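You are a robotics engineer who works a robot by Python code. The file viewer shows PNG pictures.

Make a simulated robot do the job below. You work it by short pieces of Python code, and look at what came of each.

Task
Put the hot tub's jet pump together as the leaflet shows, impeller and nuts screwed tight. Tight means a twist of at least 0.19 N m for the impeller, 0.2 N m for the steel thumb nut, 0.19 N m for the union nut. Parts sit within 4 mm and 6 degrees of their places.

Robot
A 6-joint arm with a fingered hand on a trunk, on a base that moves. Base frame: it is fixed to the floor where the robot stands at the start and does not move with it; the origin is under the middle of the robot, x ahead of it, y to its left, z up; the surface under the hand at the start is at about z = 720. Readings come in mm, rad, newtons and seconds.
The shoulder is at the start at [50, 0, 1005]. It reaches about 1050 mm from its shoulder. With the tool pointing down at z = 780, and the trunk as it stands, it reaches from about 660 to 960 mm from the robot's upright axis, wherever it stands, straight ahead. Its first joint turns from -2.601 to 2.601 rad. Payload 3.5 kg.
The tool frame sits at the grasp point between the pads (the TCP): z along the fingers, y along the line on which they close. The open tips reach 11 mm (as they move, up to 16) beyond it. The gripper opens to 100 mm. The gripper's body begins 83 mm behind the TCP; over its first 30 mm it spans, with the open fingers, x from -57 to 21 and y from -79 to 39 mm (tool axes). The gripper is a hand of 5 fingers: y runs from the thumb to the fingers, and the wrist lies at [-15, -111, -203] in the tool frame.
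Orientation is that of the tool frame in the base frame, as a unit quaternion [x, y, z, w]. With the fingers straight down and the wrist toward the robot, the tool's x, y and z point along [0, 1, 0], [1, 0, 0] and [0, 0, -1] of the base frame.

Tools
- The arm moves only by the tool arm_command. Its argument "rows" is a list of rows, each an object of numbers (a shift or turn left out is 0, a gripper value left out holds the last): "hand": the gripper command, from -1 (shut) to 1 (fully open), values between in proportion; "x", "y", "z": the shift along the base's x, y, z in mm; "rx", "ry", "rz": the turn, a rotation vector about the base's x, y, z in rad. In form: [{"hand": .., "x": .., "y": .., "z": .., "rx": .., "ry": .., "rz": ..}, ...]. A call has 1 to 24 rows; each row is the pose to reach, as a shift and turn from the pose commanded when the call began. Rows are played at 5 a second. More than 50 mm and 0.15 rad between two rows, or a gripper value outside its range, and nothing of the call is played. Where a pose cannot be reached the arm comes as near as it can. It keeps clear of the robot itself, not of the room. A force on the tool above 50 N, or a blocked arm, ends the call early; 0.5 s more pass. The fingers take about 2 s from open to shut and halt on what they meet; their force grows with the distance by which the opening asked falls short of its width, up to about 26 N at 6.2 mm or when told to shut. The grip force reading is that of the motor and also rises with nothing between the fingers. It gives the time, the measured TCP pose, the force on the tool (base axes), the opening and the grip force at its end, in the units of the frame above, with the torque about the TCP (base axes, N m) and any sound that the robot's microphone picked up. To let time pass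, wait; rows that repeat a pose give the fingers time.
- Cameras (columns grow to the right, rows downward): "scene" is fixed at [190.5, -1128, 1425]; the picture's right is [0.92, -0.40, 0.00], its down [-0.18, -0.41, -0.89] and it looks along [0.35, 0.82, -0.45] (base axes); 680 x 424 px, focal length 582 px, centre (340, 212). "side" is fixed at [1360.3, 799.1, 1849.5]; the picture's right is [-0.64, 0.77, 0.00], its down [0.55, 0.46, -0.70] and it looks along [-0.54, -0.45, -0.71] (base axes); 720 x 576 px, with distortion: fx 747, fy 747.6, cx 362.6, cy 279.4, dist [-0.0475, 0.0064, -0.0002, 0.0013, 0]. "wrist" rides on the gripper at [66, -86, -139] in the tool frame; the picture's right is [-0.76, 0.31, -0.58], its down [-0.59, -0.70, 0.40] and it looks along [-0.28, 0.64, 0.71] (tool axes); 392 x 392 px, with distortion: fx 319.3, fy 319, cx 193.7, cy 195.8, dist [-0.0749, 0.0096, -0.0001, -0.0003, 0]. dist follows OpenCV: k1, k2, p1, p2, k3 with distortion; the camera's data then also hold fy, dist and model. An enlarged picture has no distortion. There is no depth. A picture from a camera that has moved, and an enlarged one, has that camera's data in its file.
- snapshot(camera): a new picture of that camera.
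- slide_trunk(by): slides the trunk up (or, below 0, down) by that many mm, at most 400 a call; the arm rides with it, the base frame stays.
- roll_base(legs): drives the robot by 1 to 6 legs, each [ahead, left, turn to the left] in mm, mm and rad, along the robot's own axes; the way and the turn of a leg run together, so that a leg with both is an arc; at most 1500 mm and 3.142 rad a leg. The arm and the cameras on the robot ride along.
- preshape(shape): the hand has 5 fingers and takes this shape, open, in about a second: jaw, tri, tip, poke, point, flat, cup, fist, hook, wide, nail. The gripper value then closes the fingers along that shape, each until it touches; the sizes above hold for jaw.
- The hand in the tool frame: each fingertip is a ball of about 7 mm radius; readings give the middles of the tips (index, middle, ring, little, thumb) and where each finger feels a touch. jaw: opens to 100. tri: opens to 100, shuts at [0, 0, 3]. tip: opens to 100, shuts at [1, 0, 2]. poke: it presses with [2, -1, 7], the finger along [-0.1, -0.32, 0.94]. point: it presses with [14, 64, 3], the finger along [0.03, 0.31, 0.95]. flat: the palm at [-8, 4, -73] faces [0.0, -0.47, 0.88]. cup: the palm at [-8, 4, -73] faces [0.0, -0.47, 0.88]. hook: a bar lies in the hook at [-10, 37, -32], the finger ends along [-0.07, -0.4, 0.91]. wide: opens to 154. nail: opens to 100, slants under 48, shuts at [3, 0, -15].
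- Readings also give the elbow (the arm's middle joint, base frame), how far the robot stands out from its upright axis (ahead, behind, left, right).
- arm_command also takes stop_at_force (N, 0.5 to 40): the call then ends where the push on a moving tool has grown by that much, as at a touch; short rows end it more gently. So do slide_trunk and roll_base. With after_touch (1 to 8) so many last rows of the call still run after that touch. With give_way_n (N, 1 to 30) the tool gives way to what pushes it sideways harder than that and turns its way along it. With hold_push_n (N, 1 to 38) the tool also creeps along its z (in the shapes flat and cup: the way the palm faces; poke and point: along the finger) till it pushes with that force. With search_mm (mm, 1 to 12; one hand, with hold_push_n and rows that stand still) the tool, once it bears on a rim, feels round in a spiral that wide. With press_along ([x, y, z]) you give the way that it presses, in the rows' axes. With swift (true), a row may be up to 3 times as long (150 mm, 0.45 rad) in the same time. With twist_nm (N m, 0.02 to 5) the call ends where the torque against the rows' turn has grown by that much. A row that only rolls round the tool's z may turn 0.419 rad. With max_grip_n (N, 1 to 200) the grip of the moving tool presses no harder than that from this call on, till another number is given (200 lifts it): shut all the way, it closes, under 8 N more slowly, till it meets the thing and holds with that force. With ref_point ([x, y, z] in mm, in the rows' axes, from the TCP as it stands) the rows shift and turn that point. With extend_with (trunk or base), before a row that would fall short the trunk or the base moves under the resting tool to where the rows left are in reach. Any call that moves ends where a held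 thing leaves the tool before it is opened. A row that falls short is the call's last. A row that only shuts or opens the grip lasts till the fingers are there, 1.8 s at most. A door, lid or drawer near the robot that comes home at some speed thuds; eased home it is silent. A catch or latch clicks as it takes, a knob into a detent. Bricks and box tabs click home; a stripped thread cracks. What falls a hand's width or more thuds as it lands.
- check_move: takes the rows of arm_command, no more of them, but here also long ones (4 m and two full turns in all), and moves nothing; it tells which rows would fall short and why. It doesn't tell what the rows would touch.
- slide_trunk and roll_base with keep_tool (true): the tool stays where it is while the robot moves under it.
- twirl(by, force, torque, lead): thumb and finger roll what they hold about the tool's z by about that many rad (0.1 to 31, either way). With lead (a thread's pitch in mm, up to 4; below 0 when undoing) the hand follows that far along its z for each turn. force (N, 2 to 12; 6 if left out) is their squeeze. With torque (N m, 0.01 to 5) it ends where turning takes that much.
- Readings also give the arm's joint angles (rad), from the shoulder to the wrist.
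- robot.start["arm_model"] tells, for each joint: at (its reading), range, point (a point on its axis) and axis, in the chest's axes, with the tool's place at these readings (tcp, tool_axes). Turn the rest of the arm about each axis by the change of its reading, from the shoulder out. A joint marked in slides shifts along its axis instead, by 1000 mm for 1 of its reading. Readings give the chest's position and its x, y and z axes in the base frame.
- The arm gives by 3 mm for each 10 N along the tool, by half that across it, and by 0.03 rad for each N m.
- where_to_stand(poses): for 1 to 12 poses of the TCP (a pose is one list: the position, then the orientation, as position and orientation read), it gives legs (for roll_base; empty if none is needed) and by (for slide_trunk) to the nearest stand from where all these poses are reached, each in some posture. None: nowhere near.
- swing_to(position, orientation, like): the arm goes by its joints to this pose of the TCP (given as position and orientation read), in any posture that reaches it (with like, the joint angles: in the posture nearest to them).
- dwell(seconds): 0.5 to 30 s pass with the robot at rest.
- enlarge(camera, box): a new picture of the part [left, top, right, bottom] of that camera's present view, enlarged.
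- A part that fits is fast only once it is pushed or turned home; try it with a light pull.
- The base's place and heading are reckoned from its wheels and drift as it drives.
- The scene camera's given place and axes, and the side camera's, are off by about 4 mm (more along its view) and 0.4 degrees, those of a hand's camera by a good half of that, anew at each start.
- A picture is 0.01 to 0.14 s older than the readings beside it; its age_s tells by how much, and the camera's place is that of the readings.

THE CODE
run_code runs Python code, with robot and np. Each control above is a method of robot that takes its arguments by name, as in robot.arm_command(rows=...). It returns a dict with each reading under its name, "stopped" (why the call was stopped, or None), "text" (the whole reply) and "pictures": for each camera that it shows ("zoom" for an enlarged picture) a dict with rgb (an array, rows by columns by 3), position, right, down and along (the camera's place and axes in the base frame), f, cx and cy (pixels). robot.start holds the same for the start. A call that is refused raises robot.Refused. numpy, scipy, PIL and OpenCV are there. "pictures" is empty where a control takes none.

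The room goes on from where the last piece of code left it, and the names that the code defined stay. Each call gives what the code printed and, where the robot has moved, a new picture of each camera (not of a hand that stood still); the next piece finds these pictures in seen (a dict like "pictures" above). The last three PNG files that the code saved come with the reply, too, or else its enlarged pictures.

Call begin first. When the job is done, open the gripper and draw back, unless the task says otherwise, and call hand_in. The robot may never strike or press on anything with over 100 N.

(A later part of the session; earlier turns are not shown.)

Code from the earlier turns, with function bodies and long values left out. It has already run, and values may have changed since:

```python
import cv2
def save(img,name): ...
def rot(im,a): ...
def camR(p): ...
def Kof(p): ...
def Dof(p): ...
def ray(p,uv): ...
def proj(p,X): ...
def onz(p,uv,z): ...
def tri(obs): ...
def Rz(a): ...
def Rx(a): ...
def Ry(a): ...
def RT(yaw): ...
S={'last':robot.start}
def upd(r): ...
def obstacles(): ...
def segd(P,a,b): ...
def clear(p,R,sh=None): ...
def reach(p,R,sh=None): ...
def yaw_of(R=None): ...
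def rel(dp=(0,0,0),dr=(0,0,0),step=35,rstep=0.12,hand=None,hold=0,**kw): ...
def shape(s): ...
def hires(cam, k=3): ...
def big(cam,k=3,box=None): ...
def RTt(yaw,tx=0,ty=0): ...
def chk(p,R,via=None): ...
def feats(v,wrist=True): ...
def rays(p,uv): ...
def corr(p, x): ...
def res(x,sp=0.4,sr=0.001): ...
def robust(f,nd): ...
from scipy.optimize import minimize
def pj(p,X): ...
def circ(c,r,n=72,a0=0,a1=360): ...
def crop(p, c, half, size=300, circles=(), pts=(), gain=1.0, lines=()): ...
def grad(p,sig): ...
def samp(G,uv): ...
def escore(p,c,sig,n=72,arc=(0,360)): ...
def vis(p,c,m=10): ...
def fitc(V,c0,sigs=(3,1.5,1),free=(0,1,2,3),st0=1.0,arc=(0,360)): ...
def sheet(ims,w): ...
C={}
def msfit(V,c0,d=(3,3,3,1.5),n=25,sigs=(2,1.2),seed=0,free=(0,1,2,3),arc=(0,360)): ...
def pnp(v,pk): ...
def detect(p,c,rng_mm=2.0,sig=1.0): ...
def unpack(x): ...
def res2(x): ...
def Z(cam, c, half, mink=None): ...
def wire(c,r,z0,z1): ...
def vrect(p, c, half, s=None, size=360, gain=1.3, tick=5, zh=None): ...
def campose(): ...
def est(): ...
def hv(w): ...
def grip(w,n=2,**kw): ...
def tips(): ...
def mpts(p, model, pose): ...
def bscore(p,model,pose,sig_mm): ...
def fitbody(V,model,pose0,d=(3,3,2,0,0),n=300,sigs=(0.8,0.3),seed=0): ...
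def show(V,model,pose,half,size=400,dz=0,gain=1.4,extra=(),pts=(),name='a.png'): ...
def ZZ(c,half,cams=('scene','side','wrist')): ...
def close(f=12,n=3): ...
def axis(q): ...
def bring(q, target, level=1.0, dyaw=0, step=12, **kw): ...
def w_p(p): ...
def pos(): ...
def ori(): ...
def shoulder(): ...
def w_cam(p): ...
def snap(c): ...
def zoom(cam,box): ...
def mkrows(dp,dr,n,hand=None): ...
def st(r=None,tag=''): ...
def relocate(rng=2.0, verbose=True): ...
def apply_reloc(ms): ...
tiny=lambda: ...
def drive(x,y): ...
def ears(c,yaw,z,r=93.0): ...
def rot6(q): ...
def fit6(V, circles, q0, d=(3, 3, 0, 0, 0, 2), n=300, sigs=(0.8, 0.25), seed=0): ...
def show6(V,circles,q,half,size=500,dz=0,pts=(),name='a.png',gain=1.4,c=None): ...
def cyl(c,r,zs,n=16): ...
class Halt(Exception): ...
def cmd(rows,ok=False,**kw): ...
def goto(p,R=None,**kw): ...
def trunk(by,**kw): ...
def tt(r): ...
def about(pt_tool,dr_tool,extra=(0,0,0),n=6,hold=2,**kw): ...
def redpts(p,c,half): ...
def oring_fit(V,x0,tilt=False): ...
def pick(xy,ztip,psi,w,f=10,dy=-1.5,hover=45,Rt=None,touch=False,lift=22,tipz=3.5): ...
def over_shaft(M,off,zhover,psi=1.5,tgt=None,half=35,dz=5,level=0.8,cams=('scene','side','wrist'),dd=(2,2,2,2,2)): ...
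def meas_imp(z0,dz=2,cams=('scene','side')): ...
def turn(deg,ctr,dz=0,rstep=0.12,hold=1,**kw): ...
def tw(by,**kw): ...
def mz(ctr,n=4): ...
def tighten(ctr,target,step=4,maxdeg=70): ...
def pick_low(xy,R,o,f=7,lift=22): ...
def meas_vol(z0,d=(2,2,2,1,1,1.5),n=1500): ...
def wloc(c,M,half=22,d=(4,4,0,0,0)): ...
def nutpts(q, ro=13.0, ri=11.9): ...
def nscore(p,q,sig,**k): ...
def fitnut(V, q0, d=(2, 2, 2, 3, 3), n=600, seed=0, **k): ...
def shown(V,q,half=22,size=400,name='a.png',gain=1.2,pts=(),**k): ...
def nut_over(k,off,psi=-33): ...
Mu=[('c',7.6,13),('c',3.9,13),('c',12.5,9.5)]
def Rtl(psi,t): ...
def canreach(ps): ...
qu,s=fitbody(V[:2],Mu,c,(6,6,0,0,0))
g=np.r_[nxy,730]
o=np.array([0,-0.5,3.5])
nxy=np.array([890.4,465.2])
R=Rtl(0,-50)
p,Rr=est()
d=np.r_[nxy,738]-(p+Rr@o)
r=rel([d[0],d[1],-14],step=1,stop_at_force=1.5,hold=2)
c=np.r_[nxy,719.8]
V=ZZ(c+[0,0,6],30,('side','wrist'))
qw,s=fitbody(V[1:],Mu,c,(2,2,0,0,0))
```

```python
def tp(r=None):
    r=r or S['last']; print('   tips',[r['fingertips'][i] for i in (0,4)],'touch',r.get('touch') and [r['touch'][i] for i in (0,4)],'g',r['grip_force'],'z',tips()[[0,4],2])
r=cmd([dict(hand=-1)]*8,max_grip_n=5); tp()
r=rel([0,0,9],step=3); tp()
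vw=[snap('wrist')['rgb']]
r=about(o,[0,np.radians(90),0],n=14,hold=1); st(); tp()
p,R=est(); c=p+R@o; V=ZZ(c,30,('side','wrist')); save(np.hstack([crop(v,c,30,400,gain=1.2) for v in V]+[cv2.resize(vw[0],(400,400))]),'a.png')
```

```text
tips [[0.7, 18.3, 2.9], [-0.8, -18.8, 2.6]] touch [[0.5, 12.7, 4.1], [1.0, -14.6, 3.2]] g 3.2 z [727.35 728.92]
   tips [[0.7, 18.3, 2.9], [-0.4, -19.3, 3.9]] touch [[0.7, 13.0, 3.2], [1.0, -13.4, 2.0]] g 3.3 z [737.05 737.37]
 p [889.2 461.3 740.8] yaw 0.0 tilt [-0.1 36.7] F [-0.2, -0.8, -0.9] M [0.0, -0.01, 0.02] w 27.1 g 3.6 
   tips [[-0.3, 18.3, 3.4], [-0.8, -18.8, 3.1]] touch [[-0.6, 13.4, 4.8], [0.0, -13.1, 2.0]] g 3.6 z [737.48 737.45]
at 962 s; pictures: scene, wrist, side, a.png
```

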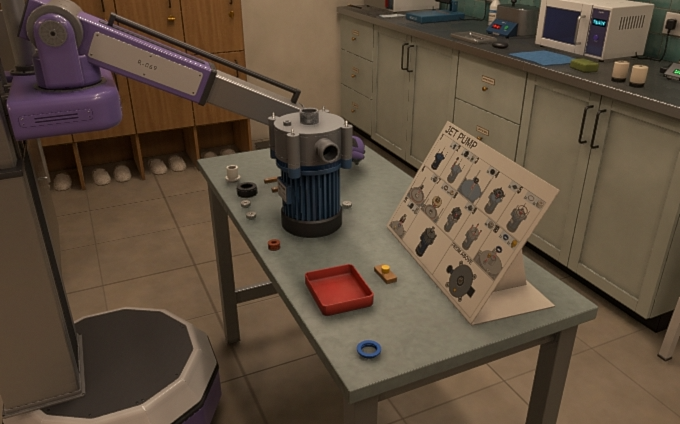

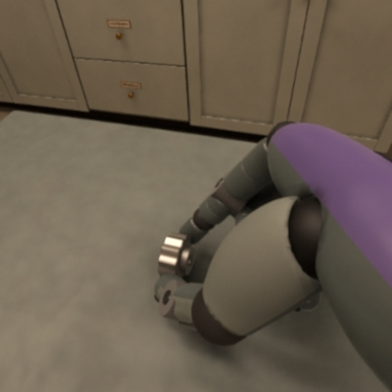

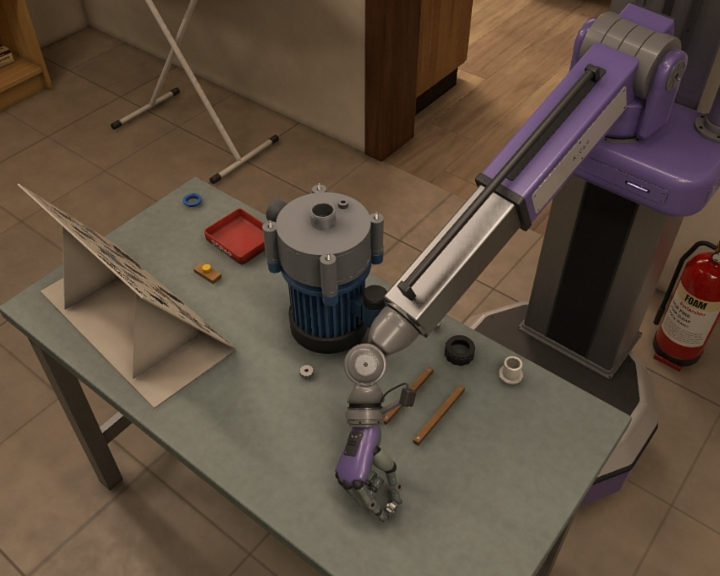

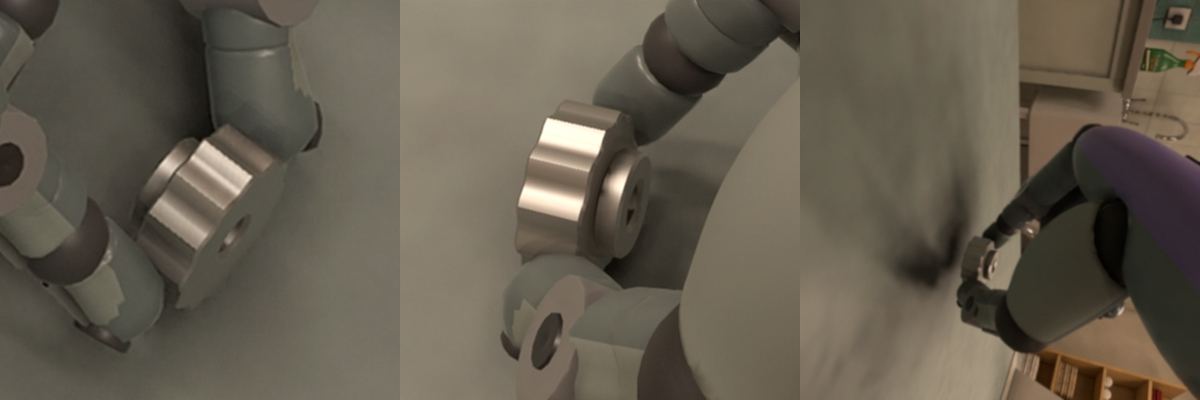

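```python
def gpts(p,q):
    # q: centre of the knurled body xyz, azimuth and elevation (deg) of the axis that points to the collar
    az,el=np.radians(q[3:5]); a=np.array([np.cos(el)*np.cos(az),np.cos(el)*np.sin(az),np.sin(el)]); o=np.array(q[:3])
    d=p['position']-o; side=d@a; e1=d-side*a; e1/=np.linalg.norm(e1); e2=np.cross(a,e1); P=[];T=[]
    full=np.linspace(0,2*np.pi,40,endpoint=False); half=np.linspace(-1.5,1.5,20)
    L=[(12.55,4.75,full if side>0 else half),(12.55,-4.75,half if side>0 else full)]+([(7.6,8.25,full),(3.9,8.25,full)] if side>0 else [(4.1,-4.75,full)])
    for r,h,th in L:
        P.append(o+h*a+r*(np.cos(th)[:,None]*e1+np.sin(th)[:,None]*e2)); T.append(-np.sin(th)[:,None]*e1+np.cos(th)[:,None]*e2)
    return np.vstack(P),np.vstack(T)
def gfit(V,q0,d,n=500):
    rng=np.random.default_rng(0); q0=np.array(q0,float); d=np.array(d,float); fr=np.nonzero(d)[0]
    def f(q,sig):
        t=0
        for p in V:
            P,T=gpts(p,q); uv=pj(p,P); tt_=pj(p,P+0.2*T)-uv; tt_/=np.linalg.norm(tt_,axis=1)[:,None]
            if 'sc' not in p: p['sc']=p['f']/np.linalg.norm(q[:3]-p['position'])
            gx,gy=grad(p,round(max(0.9,sig*p['sc']),2)); g=samp(gx,uv)*tt_[:,1:2]-samp(gy,uv)*tt_[:,0:1]; t+=np.sqrt(np.linalg.norm(g,axis=1)+0.01).mean()
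        return t/len(V)
    cand=[q0+d*rng.uniform(-1,1,5) for _ in range(n)]; sc=[f(q,0.8) for q in cand]; out=[]
    for i in np.argsort(sc)[-5:]:
        q=cand[i].copy()
        for s in (0.8,0.4):
            def g(y): qq=q.copy(); qq[fr]=y; return -f(qq,s)
            oo=minimize(g,q[fr],method='Nelder-Mead',options=dict(initial_simplex=np.vstack([q[fr],q[fr]+np.diag(np.array([.7,.7,.7,3,3])[fr])]),xatol=0.05,fatol=1e-4)); q[fr]=oo.x
        out.append((-oo.fun,q))
    s,q=max(out,key=lambda t:t[0]); return q,s
def gshow(V,q,half=25,size=400):
    ims=[]; c=np.array(q[:3])
    for p in V:
        im=crop(p,c,half,size,circles=[(0,0,0,0)],gain=1.2); uv=pj(p,c)[0]; dd=(c-p['position'])@camR(p)[2]; s=size/(2*half*p['f']/dd)
        for u in (pj(p,gpts(p,q)[0])-uv)*s+size/2-0.5: cv2.circle(im,(int(u[0]*16),int(u[1]*16)),12,(0,255,0),-1,cv2.LINE_AA,4)
        ims.append(im)
    save(np.hstack(ims),'a.png')
r=rel([0,0,-8],step=1,stop_at_force=1.2,hold=1); st(); tp()
p,R=est(); c=p+R@o; V=ZZ(c,30,('side','wrist')); q,s=gfit(V,[*(c+[0,3,0]),-90,0],(2,3,2,10,15)); print(q,s); gshow(V,q)
```

```text
p [890.3 462.9 735.4] yaw -0.1 tilt [ 0.1 37. ] F [-0.3, 0.3, -0.1] M [0.03, -0.04, -0.05] w 27.1 g 3.3 stopped in row 8: the force on the tool changed by as much as was asked; the commanded pose now lies on the row's line, as far along as the tool got
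   tips [[-0.3, 18.3, 3.4], [0.1, -19.1, 3.5]] touch [[-0.8, 13.1, 3.8], [0.4, -12.9, 2.2]] g 3.3 z [733.25 733.41]
[892.42 469.49 734.79 -86.05 -10.56] 0.8185173327444837
at 964 s; pictures: scene, wrist, side, a.png
```

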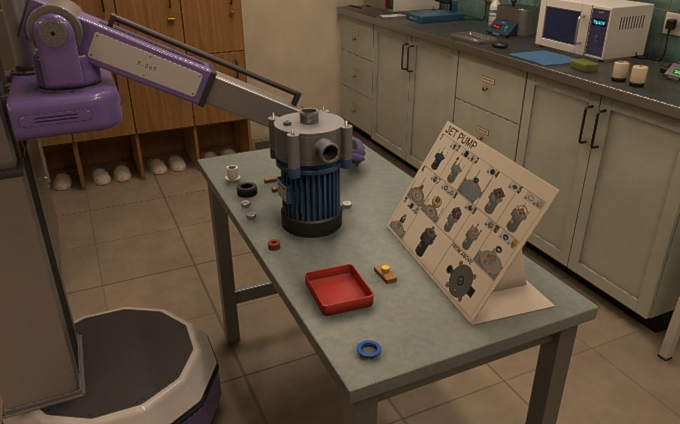

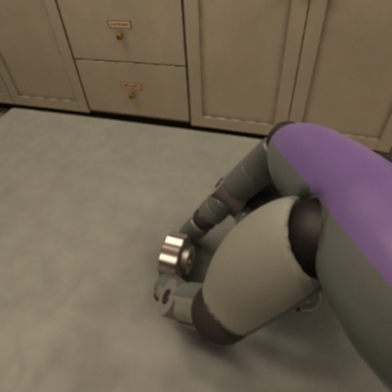

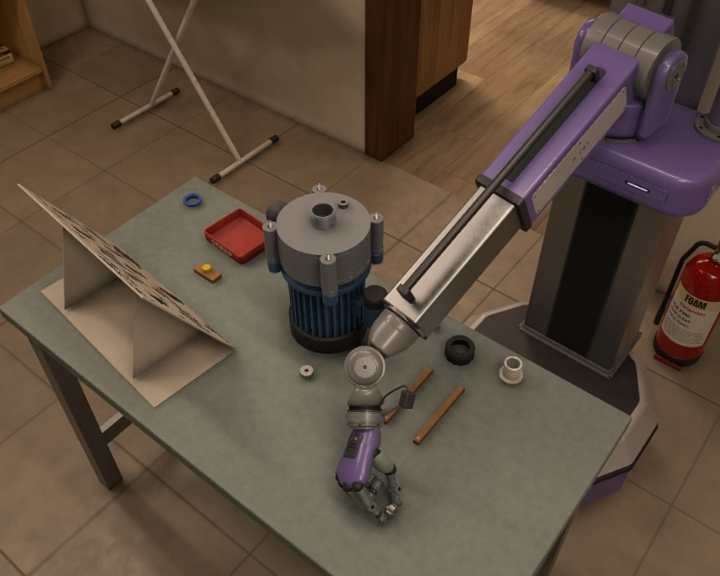

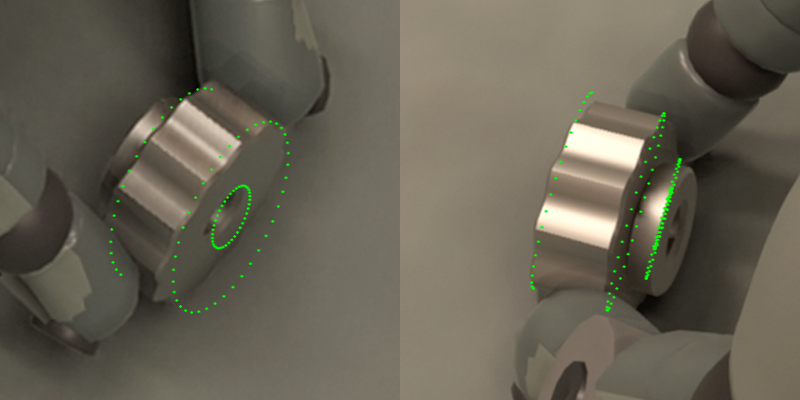

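```python
r=cmd([dict(hand=hv(w)) for w in (30,33,35,35,35,35)],ok=True); tp(); print(r['stopped'])
p,R=est(); c=p+R@o; V=ZZ(c,30,('side','wrist')); q,s=gfit(V,[c[0],c[1]+2.5,732.6,-90,0],(2,3,0,10,0)); print(q,s); gshow(V,q)
```

```text
tips [[0.0, 24.5, 3.2], [-0.8, -25.5, 3.2]] touch None g 0.1 z [733.4  732.85]
None
[892.45 468.23 732.6  -91.39   0.  ] 0.753556059507654
at 966 s; pictures: scene, wrist, side, a.png
```

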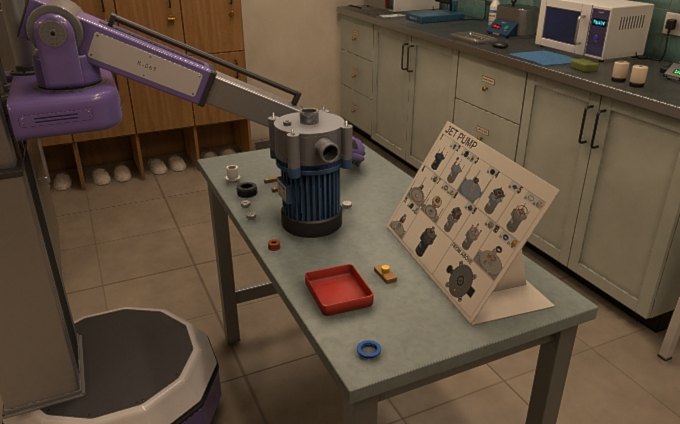

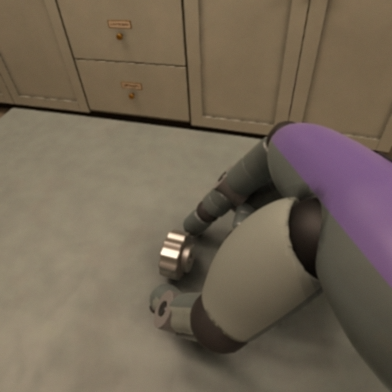

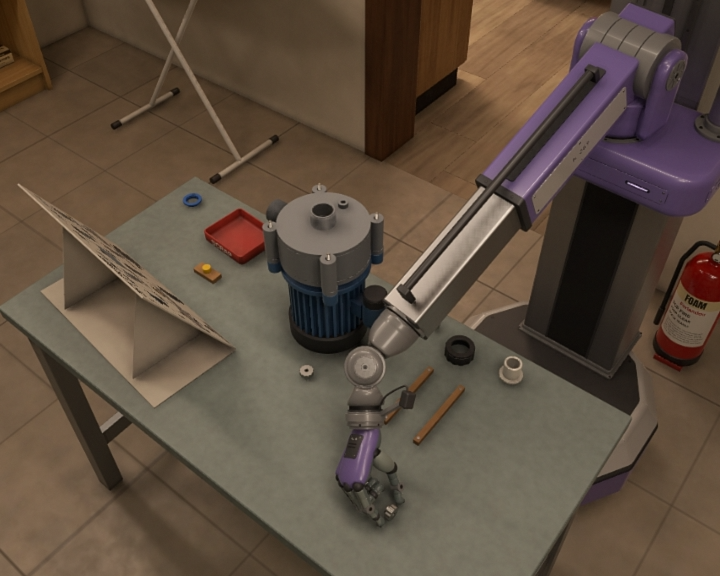

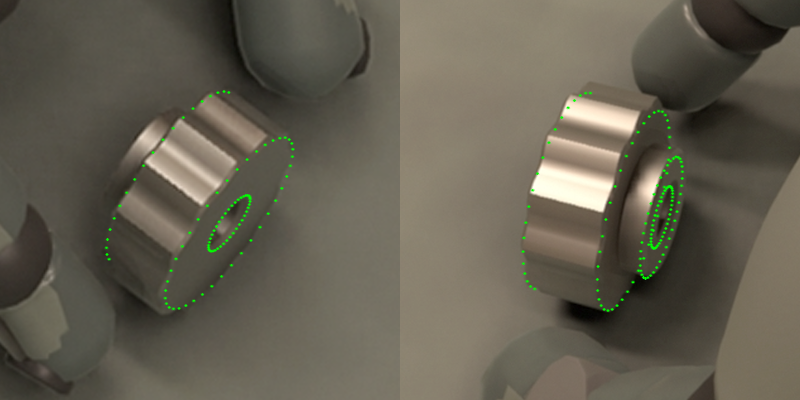

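```python
grip(39)
tg=np.array([q[0],q[1]+1.3,732.9]); p,R=est()
r=about(o,[0,np.radians(-90),0],extra=tg-(p+R@o),n=14,hold=1); st(); tp()
V=ZZ(tg,30,('wrist',)); q2,s=gfit(V,q,(2.5,0,0,0,0),n=50); print(q2,s)
p,R=est(); print('pinch centre',p+R@o); gshow(V,q2)
```

```text
p [892.8 473.  733.2] yaw -0.2 tilt [  0.1 -43.9] F [-0.7, -0.2, -0.1] M [-0.03, 0.04, -0.04] w 41.5 g 0.0 
   tips [[0.1, 25.9, 2.9], [0.6, -26.7, 2.6]] touch None g 0.0 z [731.32 730.8 ]
[892.52 468.23 732.6  -91.39   0.  ] 0.7495439230741177
pinch centre [892.66 470.29 730.85]
at 970 s; pictures: scene, wrist, side, a.png
```

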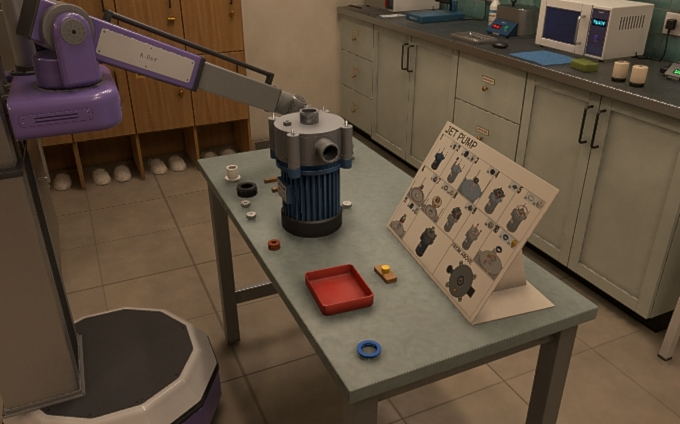

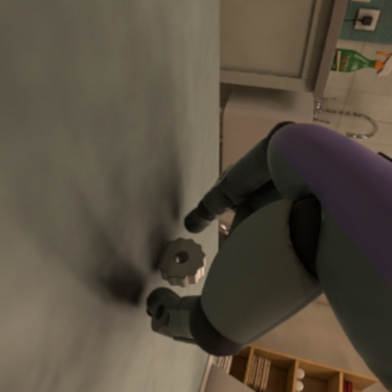

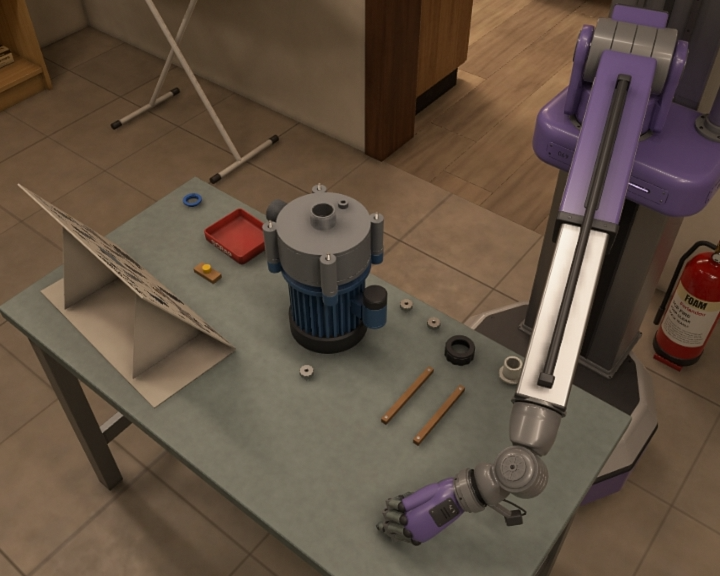

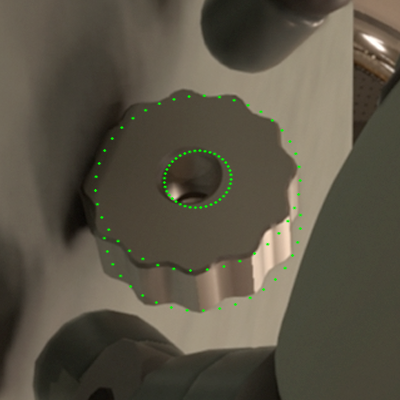

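```python
rel([0,-0.8,1.0],hold=1)
r=cmd([dict(hand=-1)]*8,max_grip_n=5); tp()
r=rel([0,0,5],step=2.5); tp()
r=about(o,[0,np.radians(90),0],n=14,hold=1); st(); tp()
r=rel([0,0,-12],step=1,stop_at_force=1.2,hold=1); st(); tp()
p,R=est(); c=p+R@o; V=ZZ(c,30,('side','wrist')); q,s=fitnut(V,[c[0],c[1],720],(2,2,1.5,6,8)); print(q,s); shown(V,q,half=28)
```

```text
tips [[0.7, 20.8, 3.2], [-0.7, -14.5, 3.3]] touch [[1.5, 16.7, 2.8], [-0.1, -8.1, 2.8]] g 5.2 z [732.25 733.12]
   tips [[0.7, 20.8, 3.2], [-0.7, -14.5, 3.3]] touch [[0.1, 17.3, 3.0], [1.4, -8.8, 2.9]] g 5.0 z [737.82 738.68]
 p [891.5 467.  739.4] yaw -0.1 tilt [ 0.3 36.8] F [0.5, -0.5, -0.6] M [0.0, -0.02, 0.03] w 23.4 g 5.1 
   tips [[-0.5, 20.3, 4.0], [2.4, -13.6, 2.7]] touch [[0.2, 16.8, 3.0], [1.2, -7.8, 3.0]] g 5.1 z [736.56 739.27]
 p [893.4 466.9 732.4] yaw -0.1 tilt [ 0.3 36.8] F [-0.9, 0.1, 1.5] M [0.01, 0.02, -0.02] w 23.4 g 4.9 stopped in row 10: the force on the tool changed by as much as was asked; the commanded pose now lies on the row's line, as far along as the tool got
   tips [[-0.5, 20.3, 4.0], [0.7, -14.7, 3.0]] touch [[0.5, 16.5, 2.6], [0.4, -9.4, 4.5]] g 4.9 z [728.35 729.77]
[896.35 469.62 720.34   2.25   1.04  -7.38] 1.2324408917394836
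at 981 s; pictures: scene, wrist, side, a.png
```

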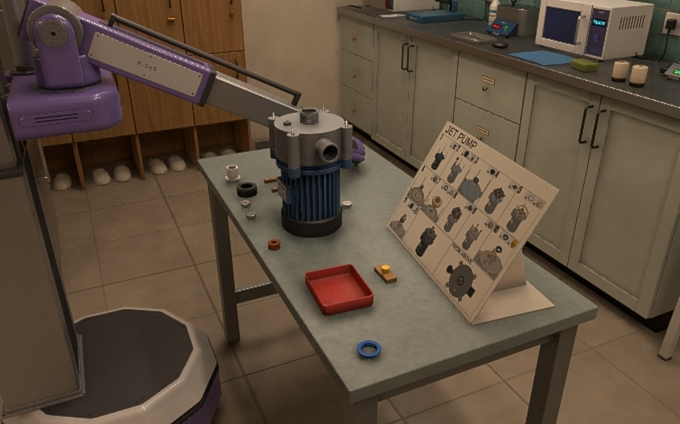

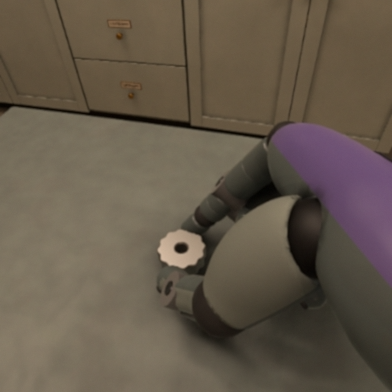

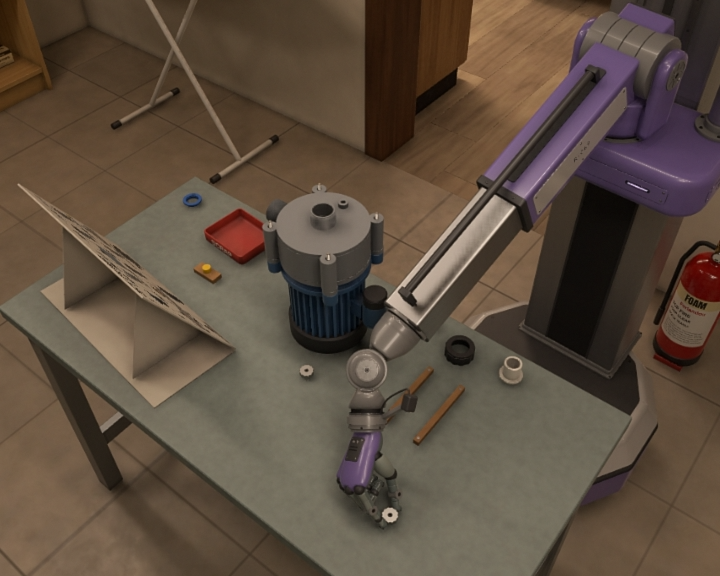

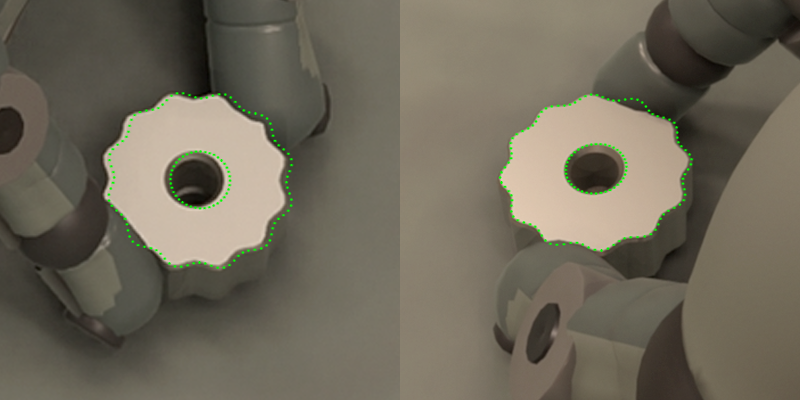

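```python
r=cmd([dict(hand=hv(w)) for w in (30,34,40,40,40)],ok=True); rel([0,0,40],step=8)
nxy=q[:2].copy(); goto(np.r_[nxy,790],RT(-10)); shape('tri'); 
def tp3(r=None):
    r=r or S['last']; print('   tips',[r['fingertips'][i] for i in (0,1,4)],'touch',r.get('touch') and [r['touch'][i] for i in (0,1,4)],'g',r['grip_force'],'z',tips()[[0,1,4],2])
def nut_pick(nxy,psi,f=8,ox=-0.3,w=40):
    grip(w,max_grip_n=200); R=RT(psi); o=np.array([ox,-1.0,3.5])
    goto(np.r_[nxy,765]-R@o,R,step=20,hold=1)
    c=np.r_[nxy,719.8]; V=ZZ(c+[0,0,8],22,('wrist',)); qn,s=fitnut(V,c,(3,3,0,0,0),n=200); print('seen',qn[:2]-nxy,round(s,2)); assert s>1.0
    p,Rr=est(); r=rel(np.r_[qn[:2],738]-(p+Rr@o),step=8,hold=1)
    p,Rr=est(); d=qn[:2]-(p+Rr@o)[:2]; print('corr',d)
    r=rel([0.6*d[0],0.6*d[1],-14],step=1,stop_at_force=1.5,hold=1); p,Rr=est(); print('nut in tool',Rr.T@(qn[:3]-p)); tp3()
    r=cmd([dict(hand=-1)]*8,max_grip_n=f); tp3()
    r=rel([0,0,10],step=3,hold=1); tp3()
def nut_inhand(cams=('wrist',),off=(-1,-1,12),d=(3,3,1,3,3)):
    p,R=est(); q0=p+R@np.array(off,float); V=ZZ(q0+[0,0,6],24,cams); q,s=fitnut(V,q0,d); off=R.T@(q[:3]-p); print(q,round(s,2),'in tool',off); shown(V,q); return off
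nut_pick(nxy,-10)
off=nut_inhand(('side','wrist'))
for i in range(2):
    rel([0,30,10],step=30); rel([0,-30,-10],step=30); robot.dwell(seconds=3); cmd([dict()]); tp3()
off=nut_inhand(('side','wrist'),off)
```

```text
seen [-1.56 -0.89] 1.14
corr [ 0.25 -0.01]
nut in tool [ 0.37 -1.51 11.62]
   tips [[7.8, 27.5, 3.4], [-8.8, 26.5, 2.8], [1.1, -27.7, 2.8]] touch [None, None, [3.6, -30.4, 11.7]] g 0.0 z [727.85 728.49 728.75]
   tips [[8.7, 14.9, 3.6], [-9.6, 14.8, 2.7], [-0.5, -18.9, 3.5]] touch [[8.2, 10.7, 3.8], [-5.9, 8.8, 2.9], [1.8, -14.0, 4.0]] g 7.7 z [727.82 728.76 728.12]
   tips [[8.7, 14.9, 3.6], [-9.6, 14.8, 2.7], [-0.5, -18.9, 3.5]] touch [[8.8, 11.8, 4.1], [-5.8, 9.0, 3.2], [2.5, -12.7, 3.4]] g 7.4 z [736.95 737.9  737.24]
[896.11 470.98 728.41   2.24   2.86  -6.21] 0.76 in tool [ 1.36 -0.14 12.23]
   tips [[9.4, 15.2, 3.8], [-9.4, 14.1, 4.6], [-0.2, -19.2, 3.4]] touch [[7.9, 11.1, 3.4], [-6.1, 9.1, 4.9], [1.3, -13.8, 2.3]] g 7.5 z [736.86 736.1  737.45]
   tips [[9.4, 15.2, 3.8], [-9.4, 14.1, 4.6], [0.0, -18.6, 3.2]] touch [[8.1, 11.0, 4.0], [-5.8, 8.9, 4.3], [1.4, -14.9, 2.3]] g 8.1 z [737.88 737.13 738.63]
[896.01 472.19 730.15   1.94  -1.2   -4.65] 0.85 in tool [ 1.32 -0.61 11.61]
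at 1016 s; pictures: scene, wrist, side, a.png
```

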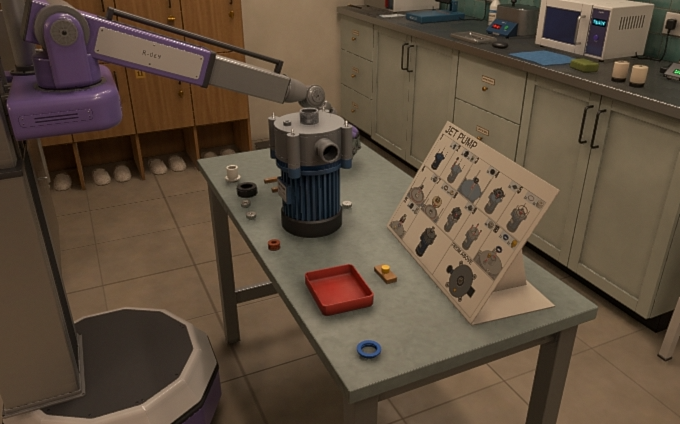

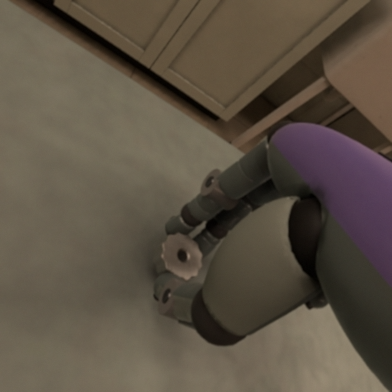

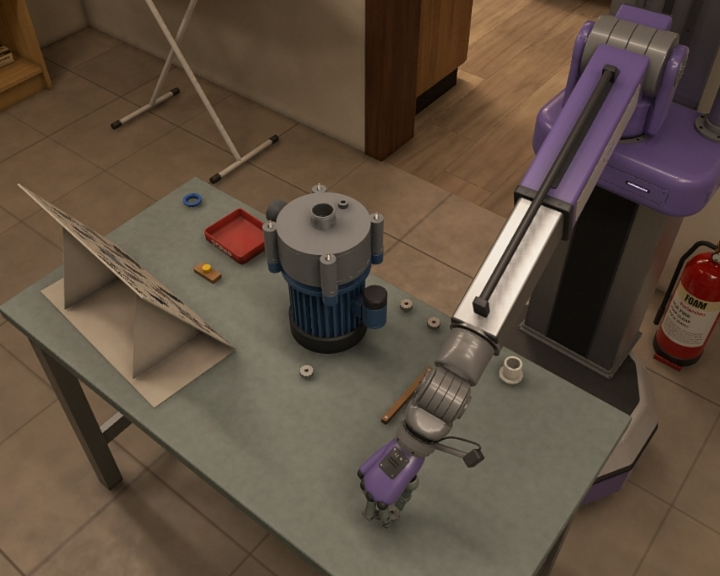

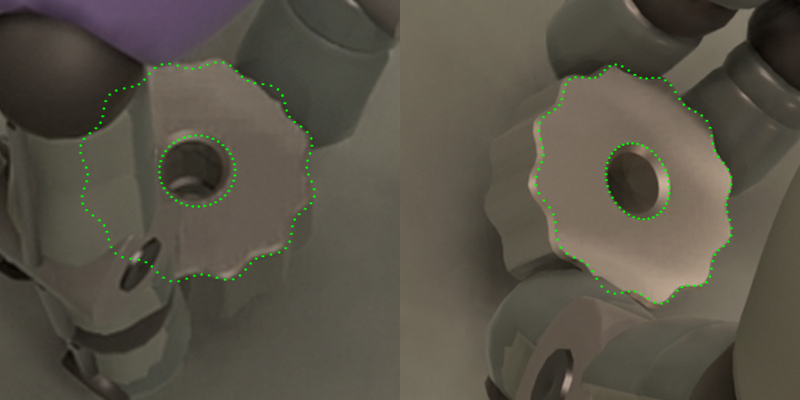

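```python
def nut_over(k,off,psi=-33,via=()):
    tgt=C['stud_'+k][:2]; R=RT(psi); p,_=est()
    for v in via: goto(v[0],v[1],step=18,rstep=0.06,fix=0); tp3()
    goto(np.r_[tgt,1045]-R@off,R,step=18,rstep=0.06,fix=0); goto(np.r_[tgt,1013]-R@off,R,step=8,fix=0,hold=1); tp3()
    p,R=est(); q0=p+R@off; V=ZZ(q0+[0,0,6],24,('scene','side')); q,s=fitnut(V,q0,(2.5,2.5,2.5,4,4)); print('hover',q,round(s,2),'in tool',R.T@(q[:3]-p))
    bring(q[:5],[*tgt,1007],level=0.7,hold=1)
    return nut_meas(k,1007)
def nut_meas(k,z,d=(1.5,1.5,1.5,3,3)):
    tgt=C['stud_'+k][:2]
    V=ZZ([*tgt,z+6],24,('scene','side')); q,s=fitnut(V,[*tgt,z],d); print('nut',q,round(s,2),'err',q[:2]-tgt); st()
    shown(V,q,pts=[C['stud_'+k][:3]]); return q,V
q,V=nut_over('c',off,via=[([850,330,760],-25),([850,300,1060],-33)])
```

```text
tips [[9.4, 15.2, 3.8], [-8.5, 12.6, 4.0], [1.3, -19.1, 3.1]] touch [[8.3, 9.3, 3.3], [-5.2, 9.0, 2.8], [1.7, -14.0, 2.9]] g 8.1 z [756.89 756.55 757.56]
   tips [[9.4, 15.2, 3.8], [-9.1, 12.3, 3.1], [1.3, -19.1, 3.1]] touch [[7.9, 11.5, 3.9], [-5.2, 8.9, 3.3], [1.9, -14.1, 3.2]] g 7.6 z [1054.43 1055.2  1055.12]
   tips [[9.4, 15.2, 3.8], [-9.1, 12.3, 3.1], [0.1, -19.0, 2.8]] touch [[8.6, 11.2, 4.0], [-6.3, 8.3, 3.0], [0.4, -12.9, 2.7]] g 7.7 z [1021.71 1022.31 1022.69]
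hover [ 716.77   53.71 1013.96    1.14   -0.32    2.59] 1.12 in tool [ 3.7   1.42 11.53]
nut [ 713.67   53.37 1007.3     0.78    0.63   -0.37] 1.11 err [-0.73 -0.17]
 p [ 710.1   51.  1019.4] yaw -33.3 tilt [ 0.8 -0.1] F [0.8, -0.7, -0.6] M [0.04, -0.01, 0.01] w 18.2 g 7.1
at 1028 s; pictures: scene, wrist, side, a.png
```

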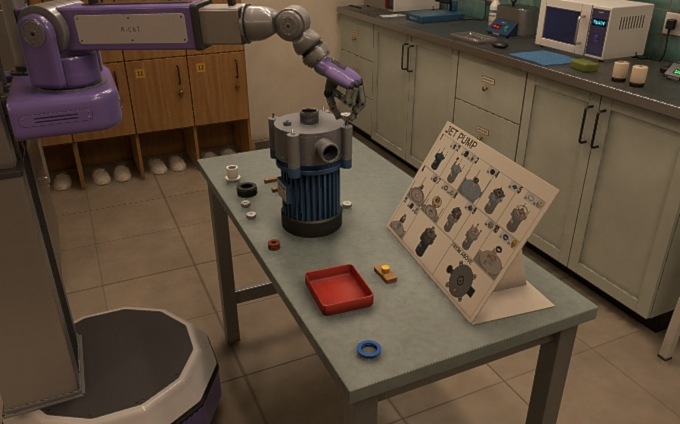

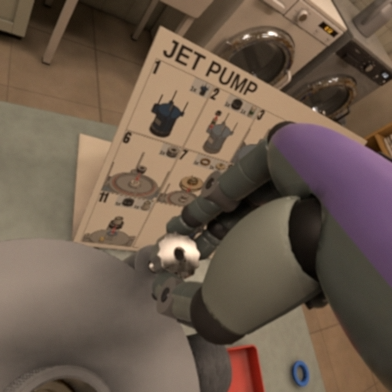

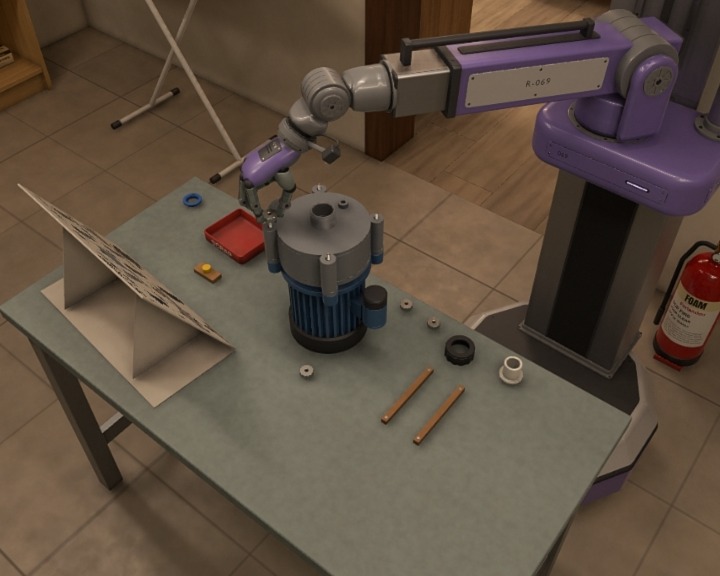

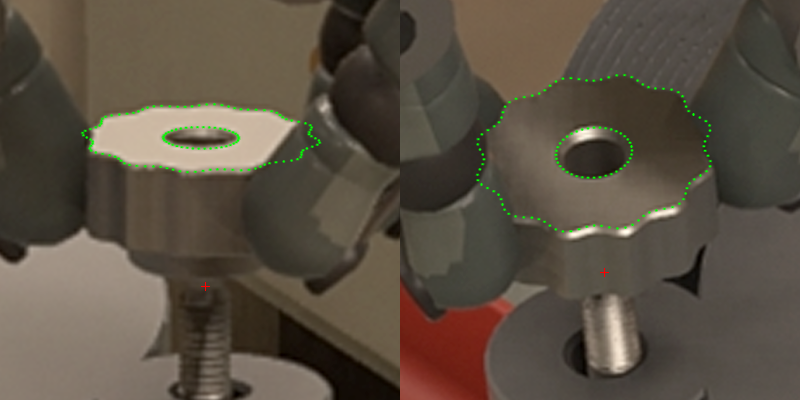

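```python
tgt=C['stud_c'][:2]; d=tgt-q[:2]
rel([d[0],d[1],-2],step=2,hold=1)
r=rel([0,0,-8],step=0.7,stop_at_force=2,hold=1); st(); tp3()
q,V=nut_meas('c',1001.5,(1.5,1.5,2.5,3,3))
```

```text
p [ 712.6   51.2 1011.3] yaw -33.3 tilt [0.6 0.1] F [-0.8, -0.4, -1.6] M [-0.01, 0.03, 0.03] w 17.9 g 8.0 stopped in row 10: the force on the tool changed by as much as was asked; the commanded pose now lies on the row's line, as far along as the tool got
   tips [[8.7, 15.2, 3.9], [-8.3, 13.2, 3.1], [-0.6, -19.0, 2.5]] touch [[8.7, 11.8, 4.2], [-4.7, 8.6, 3.1], [1.7, -14.7, 3.1]] g 8.0 z [1007.48 1008.15 1008.48]
nut [714.94  53.59 998.76   1.31  -0.18   0.71] 1.12 err [0.54 0.05]
 p [ 712.6   51.2 1011.3] yaw -33.3 tilt [0.6 0.1] F [-0.8, -0.4, -1.6] M [-0.01, 0.03, 0.03] w 17.9 g 8.0 stopped in row 10: the force on the tool changed by as much as was asked; the commanded pose now lies on the row's line, as far along as the tool got
at 1032 s; pictures: scene, wrist, side, a.png
```

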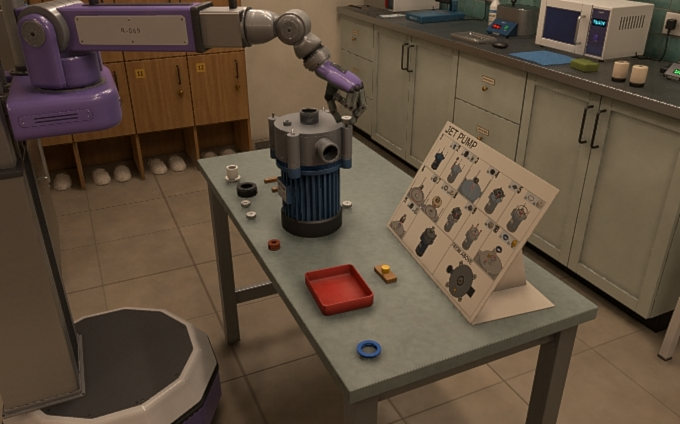

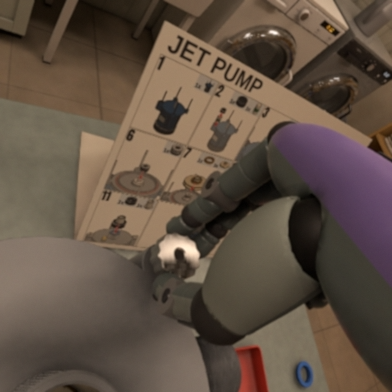

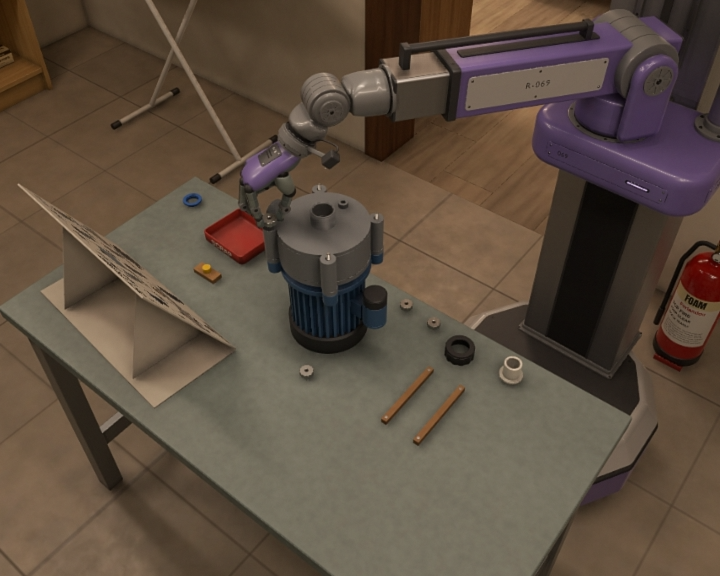

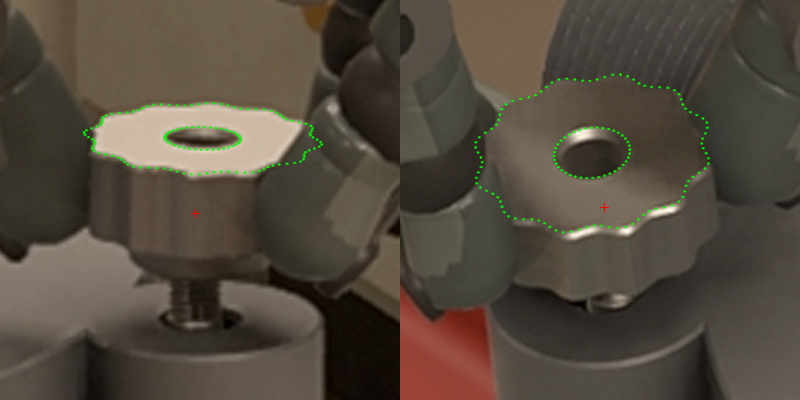

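```python
r=cmd([dict()]*6,hold_push_n=2.5); st(); tp3(); print(r['text'][-300:])
q,V=nut_meas('c',997.5,(1.0,1.0,2.5,3,3))
```

```text
p [ 712.    51.4 1006.5] yaw -33.3 tilt [0.8 0. ] F [-1.78, -0.19, 0.05] M [0.02, 0.01, 0.04] w 18.5 g 8.0 
   tips [[8.1, 15.2, 4.3], [-8.3, 13.2, 3.1], [-0.6, -19.0, 2.5]] touch [[8.4, 10.3, 4.5], [-4.4, 8.2, 3.7], [1.6, -14.4, 3.4]] g 8.0 z [1002.85 1003.9  1004.14]
094, -2.269]
trunk travel left (down, up): [-696.0, 14.0]
robot x, y, heading: [95.8, 393.6, -0.012]
stands out: [658.0, 312.0, 310.0, 416.0]
chest position: [97.4, 398.5, 1200.9]
chest axes: [[0.9999, -0.0163, -0.0001], [0.0163, 0.9999, 0.0], [0.0001, 0.0, 1.0]]
stops so far: 1, the hardest at 55 N
nut [714.47  53.66 995.43  -0.62  -0.4    2.05] 1.19 err [0.07 0.11]
 p [ 712.    51.4 1006.5] yaw -33.3 tilt [0.8 0. ] F [-1.78, -0.19, 0.05] M [0.02, 0.01, 0.04] w 18.5 g 8.0
at 1033 s; pictures: scene, wrist, side, a.png
```

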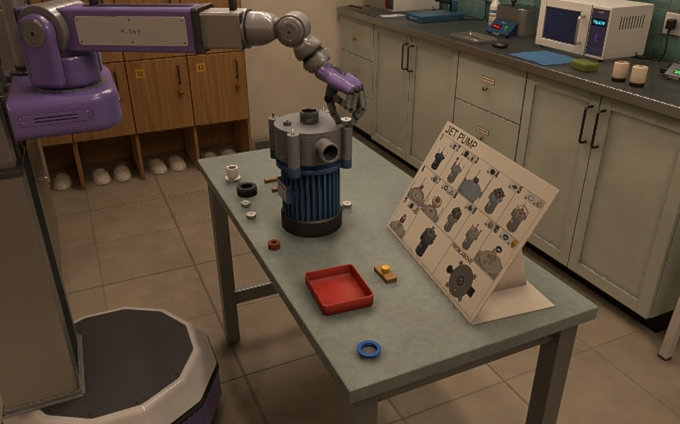

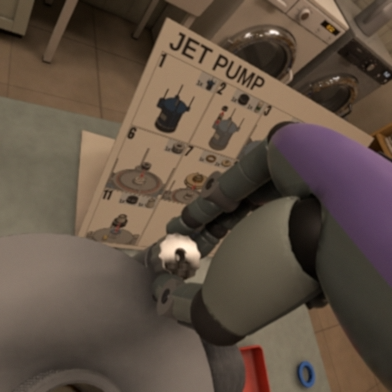

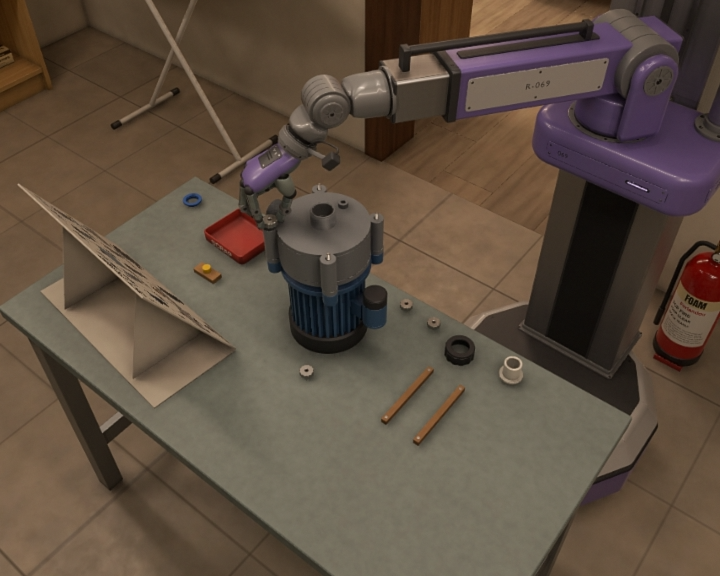

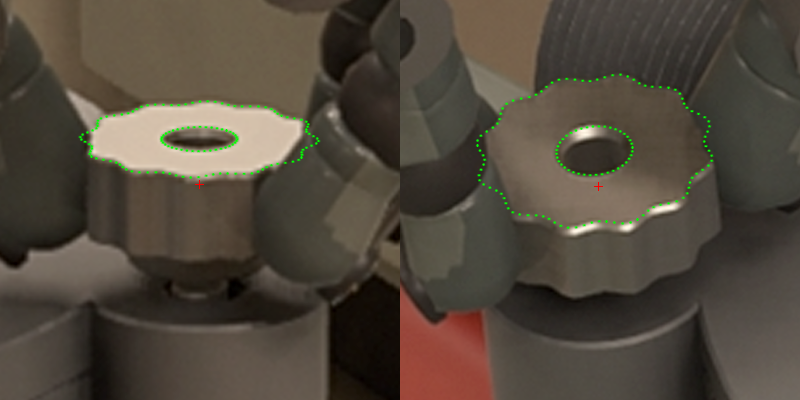

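```python
rel([-0.5,0,0]); r=cmd([dict()]*5,hold_push_n=2.5); st()
p,R=est(); ctr=tgt+[-1,-1.0]
print(canreach([(p,RT(y)) for y in (-60,-90,-110)])[:80])
r=turn(-70,ctr,hold=2,hold_push_n=2.5,twist_nm=0.12); st(); tp3()
q,V=nut_meas('c',995,(1.0,1.0,2.5,3,3))
```

```text
p [ 711.6   51.5 1006.6] yaw -33.3 tilt [0.8 0. ] F [0.12, -0.87, 2.43] M [0.0, -0.03, -0.01] w 18.6 g 7.8 
every row is in reach
fingertips at the last pose, as now bent (base frame): [[7
 p [ 709.5   53.5 1006.7] yaw -103.6 tilt [ 0.1 -1.2] F [-3.43, 1.12, 1.6] M [0.0, -0.04, 0.01] w 18.0 g 7.7 
   tips [[8.1, 15.2, 3.8], [-8.2, 13.1, 3.3], [0.7, -19.3, 3.2]] touch [[7.0, 9.2, 4.1], [-6.6, 8.4, 3.3], [1.1, -14.1, 2.9]] g 7.7 z [1003.17 1003.53 1003.09]
nut [714.04  53.55 995.13   2.9   -0.74  -6.96] 0.75 err [-0.36  0.  ]
 p [ 709.5   53.5 1006.7] yaw -103.6 tilt [ 0.1 -1.2] F [-3.43, 1.12, 1.6] M [0.0, -0.04, 0.01] w 18.0 g 7.7
at 1037 s; pictures: scene, wrist, side, a.png
```

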